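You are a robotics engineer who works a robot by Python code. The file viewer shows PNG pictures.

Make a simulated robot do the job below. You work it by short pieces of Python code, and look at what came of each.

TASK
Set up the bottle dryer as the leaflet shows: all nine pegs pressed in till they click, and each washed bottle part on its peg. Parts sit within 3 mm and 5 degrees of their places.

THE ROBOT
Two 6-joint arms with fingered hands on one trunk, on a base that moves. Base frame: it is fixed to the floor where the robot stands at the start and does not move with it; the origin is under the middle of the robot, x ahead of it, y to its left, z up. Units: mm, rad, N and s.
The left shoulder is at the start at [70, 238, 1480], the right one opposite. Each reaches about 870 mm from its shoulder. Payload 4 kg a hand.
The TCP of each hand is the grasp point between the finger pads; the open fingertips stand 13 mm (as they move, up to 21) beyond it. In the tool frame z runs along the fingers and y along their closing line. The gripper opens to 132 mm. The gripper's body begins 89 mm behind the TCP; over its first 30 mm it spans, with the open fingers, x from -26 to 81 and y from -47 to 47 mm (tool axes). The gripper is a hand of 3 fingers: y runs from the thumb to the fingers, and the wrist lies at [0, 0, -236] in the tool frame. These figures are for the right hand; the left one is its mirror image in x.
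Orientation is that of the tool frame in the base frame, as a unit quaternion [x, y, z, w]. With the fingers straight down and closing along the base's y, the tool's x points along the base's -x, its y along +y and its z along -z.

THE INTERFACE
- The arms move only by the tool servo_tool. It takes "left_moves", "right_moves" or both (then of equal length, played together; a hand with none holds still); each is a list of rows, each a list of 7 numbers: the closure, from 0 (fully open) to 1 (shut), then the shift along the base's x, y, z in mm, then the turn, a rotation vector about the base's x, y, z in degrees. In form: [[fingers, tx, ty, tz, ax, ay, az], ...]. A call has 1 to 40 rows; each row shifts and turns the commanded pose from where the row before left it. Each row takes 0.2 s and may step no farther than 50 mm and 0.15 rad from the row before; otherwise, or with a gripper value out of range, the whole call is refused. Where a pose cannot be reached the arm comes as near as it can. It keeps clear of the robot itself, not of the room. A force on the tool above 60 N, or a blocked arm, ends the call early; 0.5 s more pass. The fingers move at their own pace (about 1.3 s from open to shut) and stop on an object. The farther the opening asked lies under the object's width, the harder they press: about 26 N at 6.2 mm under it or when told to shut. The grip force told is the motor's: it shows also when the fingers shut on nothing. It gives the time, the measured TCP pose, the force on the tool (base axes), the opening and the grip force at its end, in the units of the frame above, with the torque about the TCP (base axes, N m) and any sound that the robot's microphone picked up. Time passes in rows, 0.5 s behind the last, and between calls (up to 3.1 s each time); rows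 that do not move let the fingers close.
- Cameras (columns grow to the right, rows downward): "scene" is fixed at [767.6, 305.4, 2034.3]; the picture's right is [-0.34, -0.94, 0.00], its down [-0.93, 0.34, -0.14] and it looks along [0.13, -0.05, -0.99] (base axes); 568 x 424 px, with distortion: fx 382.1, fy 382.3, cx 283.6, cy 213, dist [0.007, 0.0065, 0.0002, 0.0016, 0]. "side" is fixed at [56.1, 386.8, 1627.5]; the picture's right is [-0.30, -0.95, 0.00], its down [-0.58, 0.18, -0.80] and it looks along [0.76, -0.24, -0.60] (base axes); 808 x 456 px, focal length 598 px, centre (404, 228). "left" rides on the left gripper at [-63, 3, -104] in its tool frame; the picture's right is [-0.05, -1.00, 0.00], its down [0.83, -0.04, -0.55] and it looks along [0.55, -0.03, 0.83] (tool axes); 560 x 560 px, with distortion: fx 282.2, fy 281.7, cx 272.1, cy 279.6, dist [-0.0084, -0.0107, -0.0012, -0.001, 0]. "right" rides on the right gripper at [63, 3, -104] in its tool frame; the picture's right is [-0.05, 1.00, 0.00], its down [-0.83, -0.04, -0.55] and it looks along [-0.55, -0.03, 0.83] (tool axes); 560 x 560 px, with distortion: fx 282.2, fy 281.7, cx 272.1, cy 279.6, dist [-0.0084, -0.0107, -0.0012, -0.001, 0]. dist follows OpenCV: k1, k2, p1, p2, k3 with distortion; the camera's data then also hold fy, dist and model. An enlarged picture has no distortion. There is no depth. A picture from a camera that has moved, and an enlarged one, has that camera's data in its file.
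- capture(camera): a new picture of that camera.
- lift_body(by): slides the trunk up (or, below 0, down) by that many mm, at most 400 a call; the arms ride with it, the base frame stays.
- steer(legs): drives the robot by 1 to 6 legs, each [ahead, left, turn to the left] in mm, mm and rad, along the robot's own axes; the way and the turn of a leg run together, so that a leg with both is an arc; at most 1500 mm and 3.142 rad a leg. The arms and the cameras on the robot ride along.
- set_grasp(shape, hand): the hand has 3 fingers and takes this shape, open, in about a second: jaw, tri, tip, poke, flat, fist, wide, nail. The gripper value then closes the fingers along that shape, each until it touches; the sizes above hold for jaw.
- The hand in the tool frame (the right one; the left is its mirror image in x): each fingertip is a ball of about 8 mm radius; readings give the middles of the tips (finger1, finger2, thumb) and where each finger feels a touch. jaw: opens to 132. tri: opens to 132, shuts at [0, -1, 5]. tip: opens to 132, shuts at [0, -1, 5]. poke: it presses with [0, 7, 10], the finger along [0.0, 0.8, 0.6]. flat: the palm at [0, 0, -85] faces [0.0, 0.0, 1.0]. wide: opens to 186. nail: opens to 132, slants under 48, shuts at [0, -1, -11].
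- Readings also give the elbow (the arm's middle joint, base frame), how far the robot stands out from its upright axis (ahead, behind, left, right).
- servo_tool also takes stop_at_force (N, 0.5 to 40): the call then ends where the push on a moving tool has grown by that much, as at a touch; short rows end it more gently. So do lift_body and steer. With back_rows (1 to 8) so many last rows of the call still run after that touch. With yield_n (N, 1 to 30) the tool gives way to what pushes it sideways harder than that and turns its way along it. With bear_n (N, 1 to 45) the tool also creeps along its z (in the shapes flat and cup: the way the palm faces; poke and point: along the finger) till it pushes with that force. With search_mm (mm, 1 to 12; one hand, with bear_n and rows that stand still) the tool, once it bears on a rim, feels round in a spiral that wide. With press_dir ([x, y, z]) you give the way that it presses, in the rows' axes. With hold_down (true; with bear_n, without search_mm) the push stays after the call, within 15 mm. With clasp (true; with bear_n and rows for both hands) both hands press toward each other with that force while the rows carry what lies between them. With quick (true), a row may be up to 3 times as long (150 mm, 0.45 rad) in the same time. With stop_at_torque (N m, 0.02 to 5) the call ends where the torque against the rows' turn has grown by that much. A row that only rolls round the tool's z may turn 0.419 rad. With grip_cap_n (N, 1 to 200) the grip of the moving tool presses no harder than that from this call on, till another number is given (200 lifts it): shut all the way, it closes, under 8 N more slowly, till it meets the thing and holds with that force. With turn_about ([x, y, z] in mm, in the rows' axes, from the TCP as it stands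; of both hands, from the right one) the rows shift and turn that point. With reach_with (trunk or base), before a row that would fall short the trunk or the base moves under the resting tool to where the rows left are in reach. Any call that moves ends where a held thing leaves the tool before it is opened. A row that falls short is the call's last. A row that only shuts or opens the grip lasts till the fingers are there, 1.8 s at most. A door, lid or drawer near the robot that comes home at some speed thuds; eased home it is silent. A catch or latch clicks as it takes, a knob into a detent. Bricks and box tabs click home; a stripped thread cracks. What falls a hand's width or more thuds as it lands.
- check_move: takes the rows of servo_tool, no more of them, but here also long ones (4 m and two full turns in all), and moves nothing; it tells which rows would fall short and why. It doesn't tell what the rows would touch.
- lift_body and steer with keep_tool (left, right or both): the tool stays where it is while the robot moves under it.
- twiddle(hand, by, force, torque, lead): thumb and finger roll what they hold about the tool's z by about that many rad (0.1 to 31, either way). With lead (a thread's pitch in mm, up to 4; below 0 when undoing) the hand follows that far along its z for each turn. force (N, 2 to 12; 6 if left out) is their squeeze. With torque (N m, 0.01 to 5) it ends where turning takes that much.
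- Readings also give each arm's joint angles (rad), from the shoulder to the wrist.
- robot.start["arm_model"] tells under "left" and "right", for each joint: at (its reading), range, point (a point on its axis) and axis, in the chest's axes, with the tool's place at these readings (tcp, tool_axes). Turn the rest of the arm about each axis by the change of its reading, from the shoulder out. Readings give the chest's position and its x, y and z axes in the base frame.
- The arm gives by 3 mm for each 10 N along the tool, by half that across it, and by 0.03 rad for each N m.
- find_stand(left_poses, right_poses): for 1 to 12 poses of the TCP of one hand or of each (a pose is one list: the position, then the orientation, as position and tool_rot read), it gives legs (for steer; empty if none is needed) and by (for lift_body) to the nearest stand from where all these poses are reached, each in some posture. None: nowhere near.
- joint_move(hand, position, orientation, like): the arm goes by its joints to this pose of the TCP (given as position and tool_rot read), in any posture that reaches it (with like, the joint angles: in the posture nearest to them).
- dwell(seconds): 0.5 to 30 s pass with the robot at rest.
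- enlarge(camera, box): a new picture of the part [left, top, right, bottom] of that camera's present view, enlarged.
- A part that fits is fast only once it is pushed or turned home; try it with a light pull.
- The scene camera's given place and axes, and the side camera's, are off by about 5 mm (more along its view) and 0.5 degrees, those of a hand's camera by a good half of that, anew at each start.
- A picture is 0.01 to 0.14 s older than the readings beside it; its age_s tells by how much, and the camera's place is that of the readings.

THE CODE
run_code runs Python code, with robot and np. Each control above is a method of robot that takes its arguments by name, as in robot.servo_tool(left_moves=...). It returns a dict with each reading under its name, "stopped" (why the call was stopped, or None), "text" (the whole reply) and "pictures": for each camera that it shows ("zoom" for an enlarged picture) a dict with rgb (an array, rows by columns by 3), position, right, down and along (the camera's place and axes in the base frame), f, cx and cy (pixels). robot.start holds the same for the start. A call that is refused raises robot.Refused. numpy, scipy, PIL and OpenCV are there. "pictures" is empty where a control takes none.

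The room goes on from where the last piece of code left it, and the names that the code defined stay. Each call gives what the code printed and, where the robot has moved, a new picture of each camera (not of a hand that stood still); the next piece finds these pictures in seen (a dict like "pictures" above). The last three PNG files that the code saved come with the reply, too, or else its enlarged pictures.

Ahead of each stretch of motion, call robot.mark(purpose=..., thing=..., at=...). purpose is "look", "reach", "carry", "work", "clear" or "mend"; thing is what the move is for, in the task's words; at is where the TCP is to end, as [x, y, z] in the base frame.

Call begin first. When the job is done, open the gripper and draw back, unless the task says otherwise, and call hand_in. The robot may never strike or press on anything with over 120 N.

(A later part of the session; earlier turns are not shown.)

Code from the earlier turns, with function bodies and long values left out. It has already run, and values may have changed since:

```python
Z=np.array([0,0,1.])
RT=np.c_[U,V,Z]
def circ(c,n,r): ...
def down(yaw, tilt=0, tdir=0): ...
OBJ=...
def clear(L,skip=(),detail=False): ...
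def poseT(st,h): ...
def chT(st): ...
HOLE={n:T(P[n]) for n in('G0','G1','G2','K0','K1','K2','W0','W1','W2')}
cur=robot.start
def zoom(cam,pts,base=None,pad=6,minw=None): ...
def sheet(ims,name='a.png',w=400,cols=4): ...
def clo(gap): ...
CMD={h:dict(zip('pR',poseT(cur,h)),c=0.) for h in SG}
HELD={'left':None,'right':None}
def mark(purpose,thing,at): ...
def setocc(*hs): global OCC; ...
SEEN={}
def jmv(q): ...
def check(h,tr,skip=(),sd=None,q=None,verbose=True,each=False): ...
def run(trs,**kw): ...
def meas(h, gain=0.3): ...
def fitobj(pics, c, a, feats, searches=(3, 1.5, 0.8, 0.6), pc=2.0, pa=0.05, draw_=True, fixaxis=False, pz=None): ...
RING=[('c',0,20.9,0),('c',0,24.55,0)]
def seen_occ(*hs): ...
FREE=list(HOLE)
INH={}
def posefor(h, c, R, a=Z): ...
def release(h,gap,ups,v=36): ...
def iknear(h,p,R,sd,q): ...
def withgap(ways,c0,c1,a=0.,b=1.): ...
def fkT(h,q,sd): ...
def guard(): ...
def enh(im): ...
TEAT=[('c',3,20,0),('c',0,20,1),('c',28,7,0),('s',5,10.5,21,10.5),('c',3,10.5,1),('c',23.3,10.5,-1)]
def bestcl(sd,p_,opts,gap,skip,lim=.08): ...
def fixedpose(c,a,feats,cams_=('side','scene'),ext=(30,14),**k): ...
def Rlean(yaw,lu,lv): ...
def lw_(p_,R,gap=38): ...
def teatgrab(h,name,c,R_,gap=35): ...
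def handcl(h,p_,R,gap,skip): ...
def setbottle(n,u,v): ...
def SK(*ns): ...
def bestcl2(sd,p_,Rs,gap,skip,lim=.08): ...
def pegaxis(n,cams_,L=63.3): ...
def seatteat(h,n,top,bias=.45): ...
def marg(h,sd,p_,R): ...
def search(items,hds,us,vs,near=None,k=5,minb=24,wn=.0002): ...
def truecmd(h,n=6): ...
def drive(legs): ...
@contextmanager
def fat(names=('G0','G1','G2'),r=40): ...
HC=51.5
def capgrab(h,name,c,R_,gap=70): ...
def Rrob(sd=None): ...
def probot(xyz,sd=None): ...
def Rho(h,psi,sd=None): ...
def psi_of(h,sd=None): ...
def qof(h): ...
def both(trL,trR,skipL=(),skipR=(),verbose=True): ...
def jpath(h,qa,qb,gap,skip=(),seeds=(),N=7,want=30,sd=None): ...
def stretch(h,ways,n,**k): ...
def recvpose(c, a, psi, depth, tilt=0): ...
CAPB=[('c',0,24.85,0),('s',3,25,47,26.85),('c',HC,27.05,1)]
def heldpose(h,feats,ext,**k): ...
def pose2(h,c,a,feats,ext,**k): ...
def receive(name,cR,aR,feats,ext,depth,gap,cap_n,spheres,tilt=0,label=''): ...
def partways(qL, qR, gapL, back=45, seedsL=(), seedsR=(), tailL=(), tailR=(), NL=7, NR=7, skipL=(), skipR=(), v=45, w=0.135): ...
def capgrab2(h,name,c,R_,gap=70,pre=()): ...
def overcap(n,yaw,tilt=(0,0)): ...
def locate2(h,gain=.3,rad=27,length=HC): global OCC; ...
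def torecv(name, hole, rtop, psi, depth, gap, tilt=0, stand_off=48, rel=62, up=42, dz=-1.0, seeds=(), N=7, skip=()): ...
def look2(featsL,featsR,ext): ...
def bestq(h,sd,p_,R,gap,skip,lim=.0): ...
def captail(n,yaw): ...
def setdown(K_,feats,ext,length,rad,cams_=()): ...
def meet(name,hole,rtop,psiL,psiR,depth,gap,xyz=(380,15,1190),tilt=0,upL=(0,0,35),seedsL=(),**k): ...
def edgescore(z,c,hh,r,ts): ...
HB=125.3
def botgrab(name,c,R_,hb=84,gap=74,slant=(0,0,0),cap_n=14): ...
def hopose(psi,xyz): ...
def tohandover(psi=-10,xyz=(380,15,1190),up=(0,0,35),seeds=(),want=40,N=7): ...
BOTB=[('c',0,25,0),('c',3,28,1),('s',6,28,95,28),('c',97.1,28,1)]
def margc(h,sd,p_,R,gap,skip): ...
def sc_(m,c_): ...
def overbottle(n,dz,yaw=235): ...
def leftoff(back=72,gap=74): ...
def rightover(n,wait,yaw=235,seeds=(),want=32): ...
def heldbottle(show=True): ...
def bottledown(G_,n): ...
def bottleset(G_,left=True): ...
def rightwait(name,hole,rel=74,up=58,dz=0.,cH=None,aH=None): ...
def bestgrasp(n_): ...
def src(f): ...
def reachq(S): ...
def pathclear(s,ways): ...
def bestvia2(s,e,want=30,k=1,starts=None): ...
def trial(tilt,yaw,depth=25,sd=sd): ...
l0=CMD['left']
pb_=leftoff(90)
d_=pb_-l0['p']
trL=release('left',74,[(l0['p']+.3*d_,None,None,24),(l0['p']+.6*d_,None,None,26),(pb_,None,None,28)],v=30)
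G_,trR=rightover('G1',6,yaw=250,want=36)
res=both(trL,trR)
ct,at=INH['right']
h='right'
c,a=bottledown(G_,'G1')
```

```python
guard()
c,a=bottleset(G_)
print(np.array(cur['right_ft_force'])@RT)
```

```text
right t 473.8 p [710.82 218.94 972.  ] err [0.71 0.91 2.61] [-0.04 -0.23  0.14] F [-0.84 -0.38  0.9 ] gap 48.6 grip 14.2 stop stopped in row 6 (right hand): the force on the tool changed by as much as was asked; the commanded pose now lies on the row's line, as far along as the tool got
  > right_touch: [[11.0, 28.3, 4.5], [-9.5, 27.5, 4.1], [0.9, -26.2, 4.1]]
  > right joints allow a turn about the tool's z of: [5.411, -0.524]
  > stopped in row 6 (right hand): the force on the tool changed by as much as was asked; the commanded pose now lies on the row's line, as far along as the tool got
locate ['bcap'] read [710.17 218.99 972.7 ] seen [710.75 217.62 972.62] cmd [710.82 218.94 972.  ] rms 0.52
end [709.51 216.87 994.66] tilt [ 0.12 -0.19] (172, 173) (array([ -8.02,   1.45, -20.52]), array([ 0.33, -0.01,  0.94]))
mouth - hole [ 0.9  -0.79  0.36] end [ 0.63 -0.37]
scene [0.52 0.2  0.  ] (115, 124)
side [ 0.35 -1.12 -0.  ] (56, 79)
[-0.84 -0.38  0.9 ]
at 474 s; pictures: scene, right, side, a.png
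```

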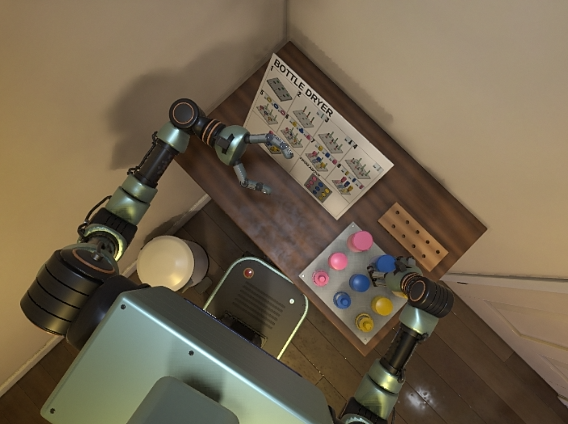

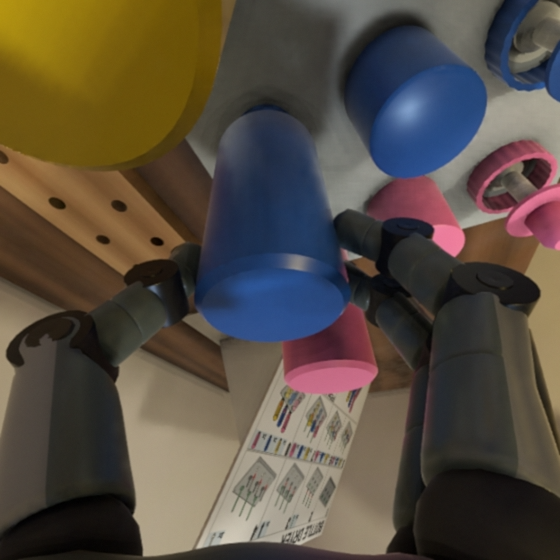

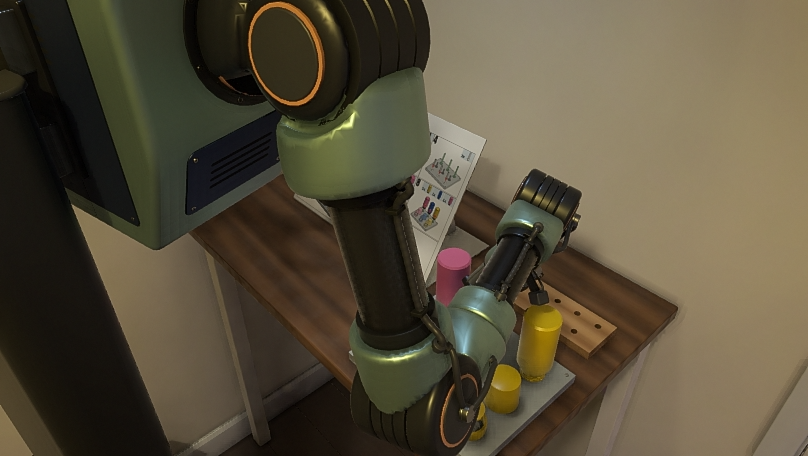

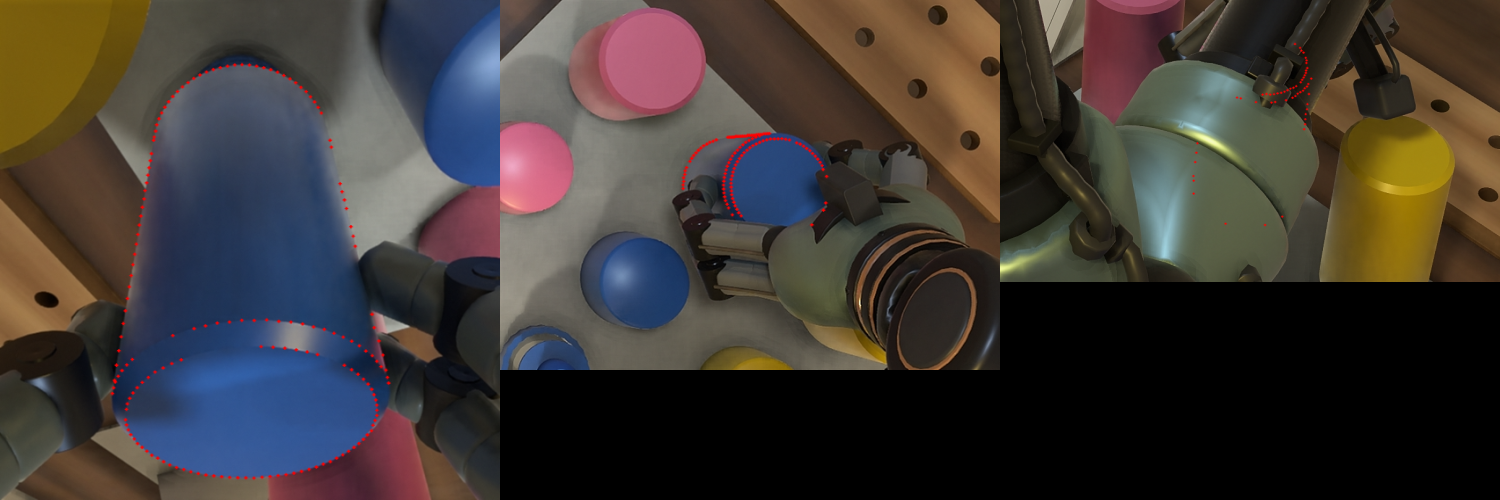

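```python
guard()
h='right';sd=chT(cur);s0=dict(CMD[h]);HELD[h]=None;OBJ['bbottle']=(*HOLE['G1'][:2],28.2,869+HB)
if 'G1' in FREE: FREE.remove('G1')
pend=np.array([850,235,1115.]);Rend=down(245,25,335)
trR=release(h,72,[(s0['p']+[0,0,30],None,None,20),(s0['p']+[0,0,62],None,None,28),(s0['p']+[45,6,108],down(248,23,338),None),(pend,Rend,clo(90))],v=40)
check(h,trR,each=True);print(both([dict(CMD['left'])],trR,skipR=('bbottle','G1')))
```

```text
0 [711. 219. 972.] [-0.12  0.24  0.    1.88  0.51 -1.56 -2.47] (-2.7, 'bbottle', 9)
1 [711. 219. 972.] [-0.12  0.24  0.    1.88  0.51 -1.56 -2.47] (1.9, 'bbottle', 9)
2 [711. 219. 972.] [-0.12  0.24  0.    1.88  0.51 -1.56 -2.47] (6.6, 'bbottle', 9)
3 [711. 219. 980.] [-0.12  0.25  0.    1.9   0.52 -1.58 -2.45] (6.6, 'bbottle', 9)
4 [711. 219. 997.] [-0.11  0.27  0.    1.94  0.54 -1.62 -2.42] (6.6, 'bbottle', 9)
5 [ 711.  219. 1021.] [-0.09  0.29  0.    2.01  0.56 -1.68 -2.38] (15.6, 'bbottle', 9)
6 [ 717.  220. 1049.] [-0.08  0.36  0.    2.07  0.65 -1.71 -2.3 ] (39.9, 'bbottle', 9)
7 [ 749.  224. 1076.] [-0.14  0.65  0.    2.12  0.9  -1.54 -2.16] (67.1, 'bbottle', 9)
8 [ 781.  228. 1094.] [-0.21  0.93  0.    2.13  1.11 -1.33 -2.08] (82.8, 'ybottle', 9)
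9 [ 815.  232. 1108.] [-0.41  1.38  0.    2.12  1.38 -0.92 -2.02] (95.4, 'ybottle', 9)
right row 10 out of reach [ 840.05  234.03 1113.58]
right row 11 out of reach [ 850.  235. 1115.]
right 12 rows; clearance (-2.7, 'bbottle', 9, 0) joint margin (-9, 'reach', 11) max dq 0.44 q end [-0.41  1.38  0.    2.12  1.38 -0.92 -2.02]
left 12 rows; clearance (107.5, 'lwall', 45, 0) joint margin (0.48, 'j5', 0) max dq 0.02 q end [ 0.05  0.41  0.    1.67  1.98 -1.53 -0.21]
right row 10 out of reach [ 840.05  234.03 1113.58]
right row 11 out of reach [ 850.  235. 1115.]
right 12 rows; clearance (35.4, 'bcap', 9, 2) joint margin (-9, 'reach', 11) max dq 0.44 q end [-0.41  1.38  0.    2.12  1.38 -0.92 -2.02]
Traceback (most recent call last):
  File "code241", line 6, in <module>
    check(h,trR,each=True);print(both([dict(CMD['left'])],trR,skipR=('bbottle','G1')))
                                 ~~~~^^^^^^^^^^^^^^^^^^^^^^^^^^^^^^^^^^^^^^^^^^^^^^^^
  File "code173", line 13, in both
    d=[(np.linalg.norm(A[:,None,:3]-B_[None,:,:3],axis=2)-A[:,3:4]-B_[None,:,3]).min() for A,B_ in zip(LL,LR)]
                                    ~~^^^^^^^^^^^
TypeError: 'NoneType' object is not subscriptable
at 474 s; pictures: none, as the robot has not moved
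```

```python
guard()
pu=s0['p']+[0,0,62];qa=iknear(h,pu,s0['R'],sd,qof(h));qe=np.array([-.36,1.12,0,2.2,1.12,-1.2,-1.9]);pend,Rend=fkT(h,qe,sd);print(pend,jmv(qe))
via=[(*fkT(h,qa+(qe-qa)*t_,sd),None) for t_ in(.25,.5,.75)]
trR=release(h,72,[(s0['p']+[0,0,30],None,None,20),(pu,None,None,28)]+withgap(via+[(pend,Rend,None)],clo(72),clo(100)),v=40)
check(h,trR,each=True);res=both([dict(CMD['left'])],trR,skipR=('bbottle','G1'));print(res)
cl=[clear(L,('G1',)) for L in (check(h,trR,verbose=False) and check.Ls)];print(np.round(cl))
if res[0]>25 and res[1]>.1 and min(cl[2:])>5.5:
    mark('clear','blue bottle',pend);r=run({h:trR})
```

```text
[ 802.95  201.33 1085.68] [0.79 1.26 9.   0.31 1.74 0.81 1.1 ]
0 [711. 219. 972.] [-0.12  0.24  0.    1.88  0.51 -1.56 -2.47] (-2.7, 'bbottle', 9)
1 [711. 219. 972.] [-0.12  0.24  0.    1.88  0.51 -1.56 -2.47] (1.9, 'bbottle', 9)
2 [711. 219. 972.] [-0.12  0.24  0.    1.88  0.51 -1.56 -2.47] (6.6, 'bbottle', 9)
3 [711. 219. 980.] [-0.12  0.25  0.    1.9   0.52 -1.57 -2.45] (6.6, 'bbottle', 9)
4 [711. 219. 995.] [-0.11  0.26  0.    1.94  0.54 -1.62 -2.43] (6.6, 'bbottle', 9)
5 [ 711.  219. 1021.] [-0.09  0.29  0.    2.    0.56 -1.68 -2.38] (15.3, 'bbottle', 9)
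6 [ 719.  220. 1037.] [-0.09  0.34  0.    2.05  0.61 -1.7  -2.33] (28.5, 'bbottle', 9)
7 [ 759.  222. 1044.] [-0.17  0.56  0.    2.09  0.75 -1.55 -2.21] (39.7, 'bbottle', 19)
8 [ 790.  217. 1062.] [-0.26  0.82  0.    2.14  0.92 -1.39 -2.07] (55.1, 'ybottle', 9)
9 [ 801.  207. 1079.] [-0.33  1.03  0.    2.18  1.06 -1.26 -1.95] (74.4, 'ybottle', 29)
10 [ 803.  201. 1086.] [-0.36  1.12  0.    2.2   1.12 -1.2  -1.9 ] (79.6, 'ybottle', 29)
right 11 rows; clearance (-2.7, 'bbottle', 9, 0) joint margin (0.31, 'j3', 10) max dq 0.26 q end [-0.36  1.12  0.    2.2   1.12 -1.2  -1.9 ]
left 11 rows; clearance (107.5, 'lwall', 45, 0) joint margin (0.48, 'j5', 0) max dq 0.02 q end [ 0.05  0.41  0.    1.67  1.98 -1.53 -0.21]
right 11 rows; clearance (35.4, 'bcap', 9, 2) joint margin (0.31, 'j3', 10) max dq 0.26 q end [-0.36  1.12  0.    2.2   1.12 -1.2  -1.9 ]
arm to arm [339. 339. 339. 339. 339. 330. 332. 339. 339. 339. 339.]
(35.4, 0.31, np.float64(329.9722107248422))
[-3.  2.  7.  7.  7. 15. 29. 40. 55. 74. 80.]
right t 477.3 p [ 802.35  199.91 1087.  ] err [-0.6  -1.42  1.32] [ 0.28  0.22 -0.15] F [-0.1  -0.94  0.  ] gap 97.5 grip 0.1 stop None
  > right joints allow a turn about the tool's z of: [4.887, -1.047]
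at 477 s; pictures: scene, right, side
```

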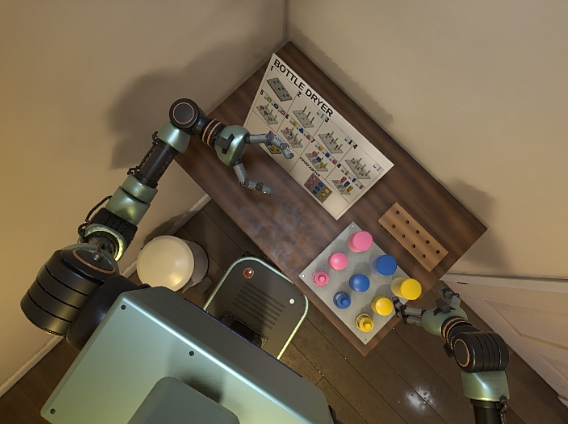

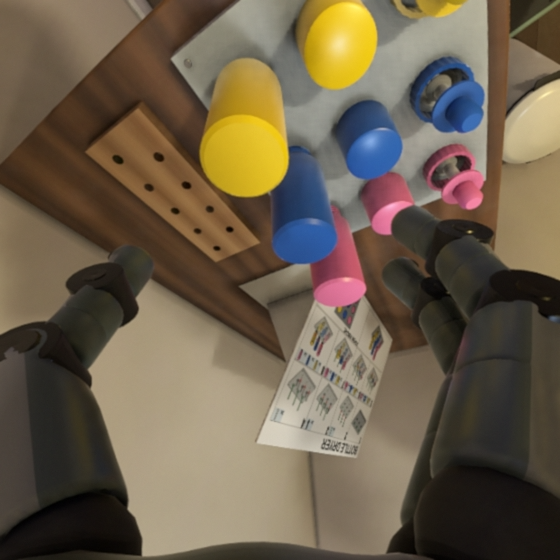

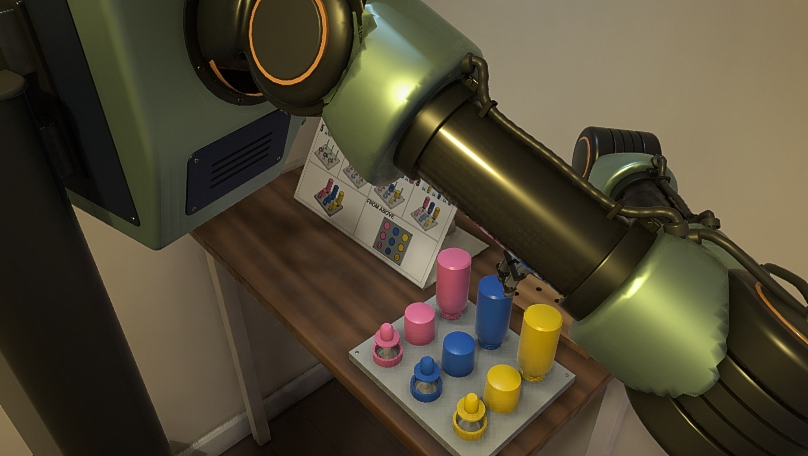

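```python
guard()
setocc()
try: meas('right',gain=0);meas('left',gain=0);seen_occ('left','right')
except Exception as ex: print(ex)
ims=[]
def fin(n,c0,a0,feats,ext,**k):
    zs=[z for z in(zoom(x_,circ(c0+ext[1]*a0,a0,ext[0]),pad=8) for x_ in('side','scene')) if z is not None]
    c,a=fitobj(zs,c0,a0,feats,**k);print(n,'off',(c-c0).round(1),'tilt',np.degrees(a[:2]).round(1),fitobj.q);ims.extend([z['ov'] for z in zs]);return c,a
for i in range(3):
    c,a=fin('bottle G%d'%i,np.r_[HOLE['G%d'%i][:2],869+HB],-Z,BOTB,(75,62));print('   mouth',(c+HB*a-np.r_[HOLE['G%d'%i][:2],869]).round(1))
sheet(ims,'a.png',w=500,cols=2)
print(HC, {k:np.round(v,1) for k,v in HOLE.items()})
print(CAPB, TEAT, RING)
```

```text
bottle G0 off [-0.5  0.6  0.5] tilt [-0. -0.] (353, 364)
   mouth [-0.6  0.5  0.5]
bottle G1 off [0.5 0.1 0.4] tilt [-0. -0.] (317, 332)
   mouth [ 0.4 -0.   0.4]
bottle G2 off [-0.3  0.3  0.5] tilt [-0.  -0.1] (369, 382)
   mouth [-0.3  0.1  0.5]
51.5 {'G0': array([619. , 217.1, 869. ]), 'G1': array([708.9, 217.2, 869. ]), 'G2': array([798.8, 217.4, 869. ]), 'K0': array([619.1, 141.2, 869. ]), 'K1': array([709. , 141.3, 869. ]), 'K2': array([798.9, 141.4, 869. ]), 'W0': array([619.2,  69.3, 869. ]), 'W1': array([709.1,  69.4, 869. ]), 'W2': array([799. ,  69.5, 869. ])}
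[('c', 0, 24.85, 0), ('s', 3, 25, 47, 26.85), ('c', 51.5, 27.05, 1)] [('c', 3, 20, 0), ('c', 0, 20, 1), ('c', 28, 7, 0), ('s', 5, 10.5, 21, 10.5), ('c', 3, 10.5, 1), ('c', 23.3, 10.5, -1)] [('c', 0, 20.9, 0), ('c', 0, 24.55, 0)]
at 477 s; pictures: a.png
```

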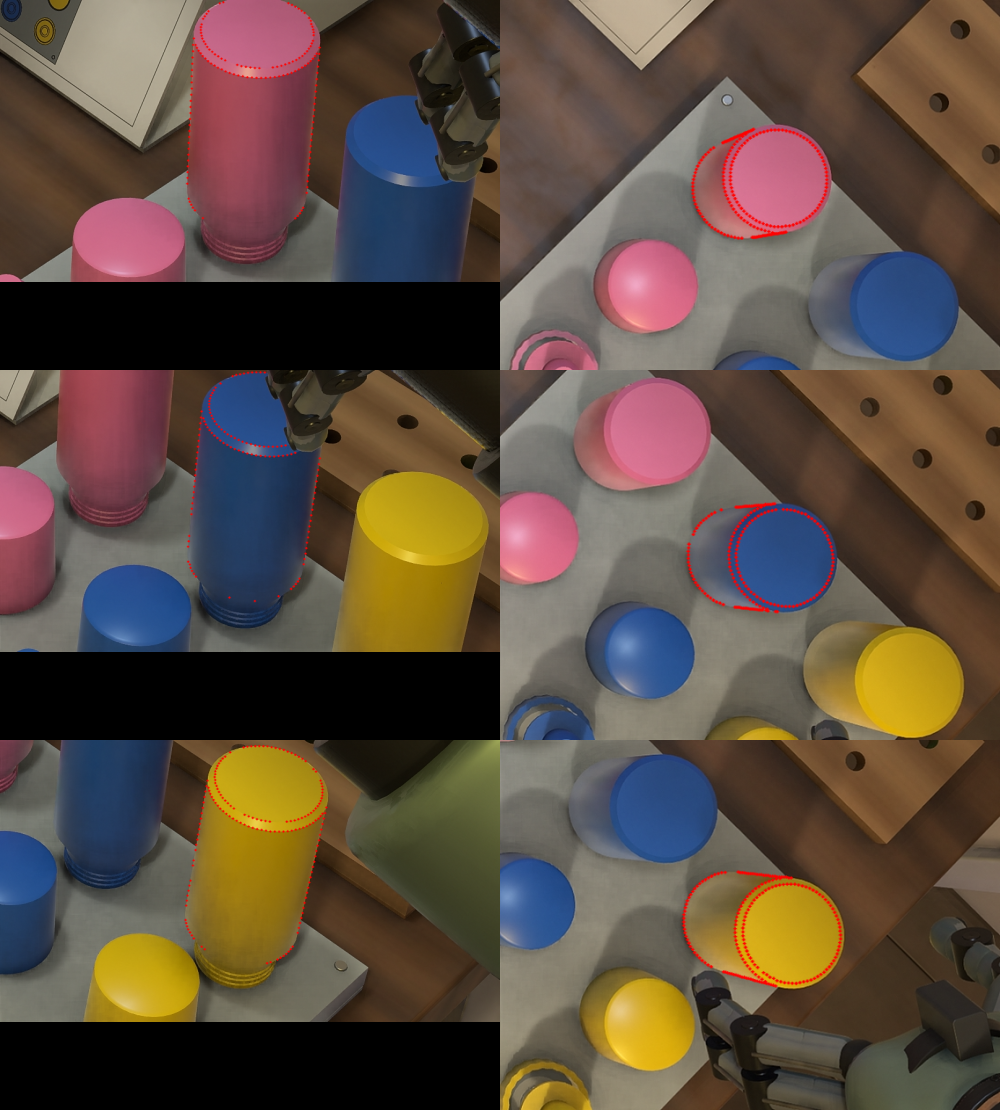

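```python
guard()
ims=[]
for i in range(3):
    fin('cap K%d'%i,np.r_[HOLE['K%d'%i][:2],869+HC],-Z,CAPB,(42,25))
for i in range(3):
    fin('teat W%d'%i,np.r_[HOLE['W%d'%i][:2],869+42],Z,TEAT,(34,10))
for i in range(3):
    fin('ring W%d'%i,np.r_[HOLE['W%d'%i][:2],885],Z,RING,(34,0),pa=.01)
sheet(ims,'a.png',w=330,cols=6)
setocc()
z1=robot.enlarge(camera='side',box=[335,230,600,450])['pictures']['zoom']['rgb']
z2=robot.enlarge(camera='scene',box=[280,135,390,217])['pictures']['zoom']['rgb']
z3=robot.enlarge(camera='side',box=[355,185,465,275])['pictures']['zoom']['rgb']
sheet([z1],'b.png',w=1000);sheet([z2,z3],'c.png',w=800)
```

```text
cap K0 off [-0.1 -0.7 -1. ] tilt [ 0.4 -0.1] (284, 318)
cap K1 off [-1.  -0.6 -0.9] tilt [ 0.5 -0. ] (269, 304)
cap K2 off [-0.3 -0.3 -0.7] tilt [ 0.1 -0. ] (267, 320)
teat W0 off [-0.  -0.3  0.3] tilt [ 0.2 -1.2] (461, 507)
teat W1 off [ 0.9  0.1 -0. ] tilt [ 0.1 -0.5] (460, 526)
teat W2 off [ 0.6 -0.6  0.1] tilt [ 0.1 -0.8] (504, 553)
ring W0 off [-0.4  0.2 -0.2] tilt [0. 0.] (239, 246)
ring W1 off [-0.   0.3 -0.4] tilt [ 0. -0.] (213, 236)
ring W2 off [-0.4  1.3 -0.1] tilt [-0. -0.] (215, 238)
at 477 s; pictures: a.png, b.png, c.png
```

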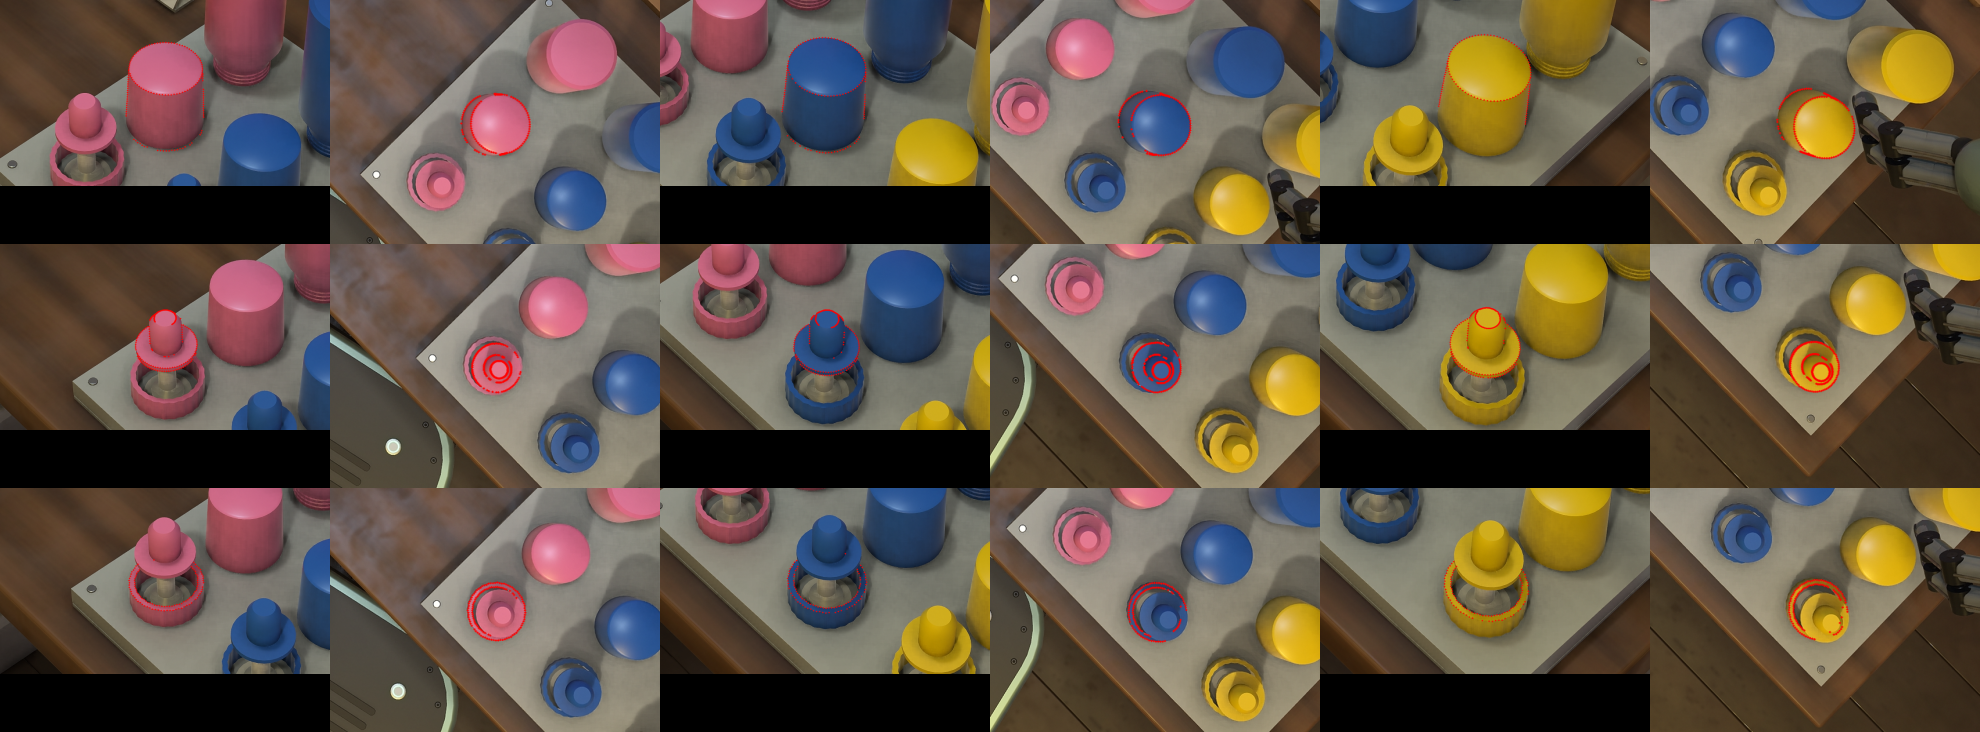

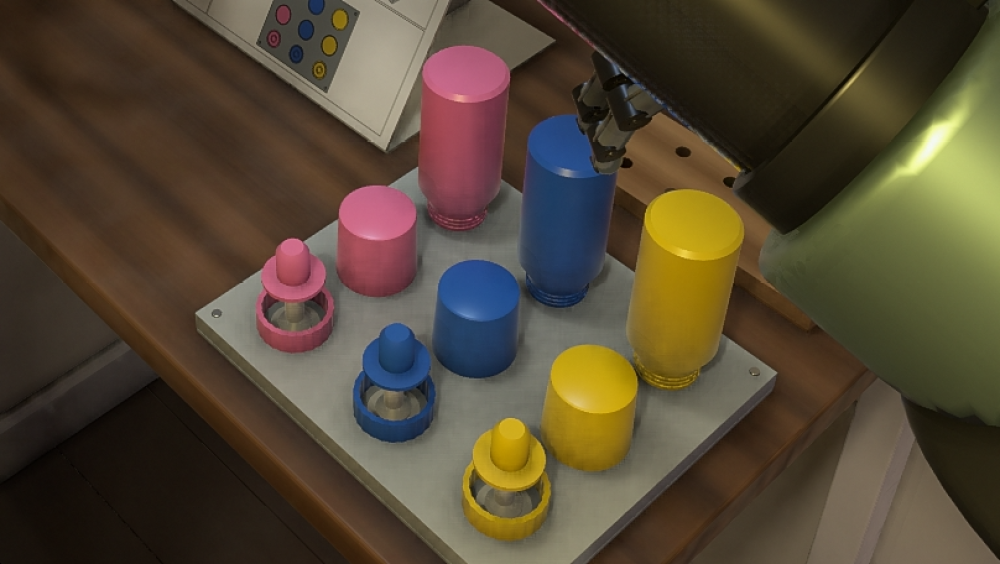

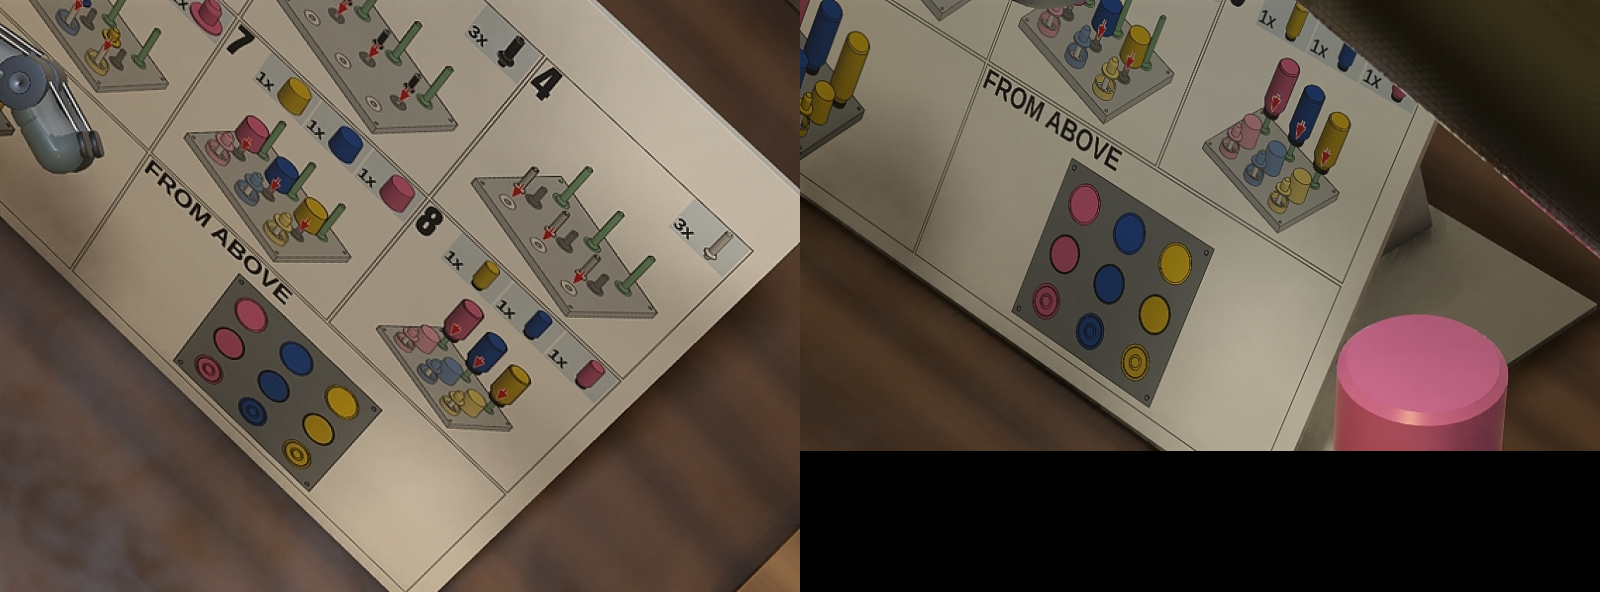

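Request:
hand_in()

```text
Handed in.
```

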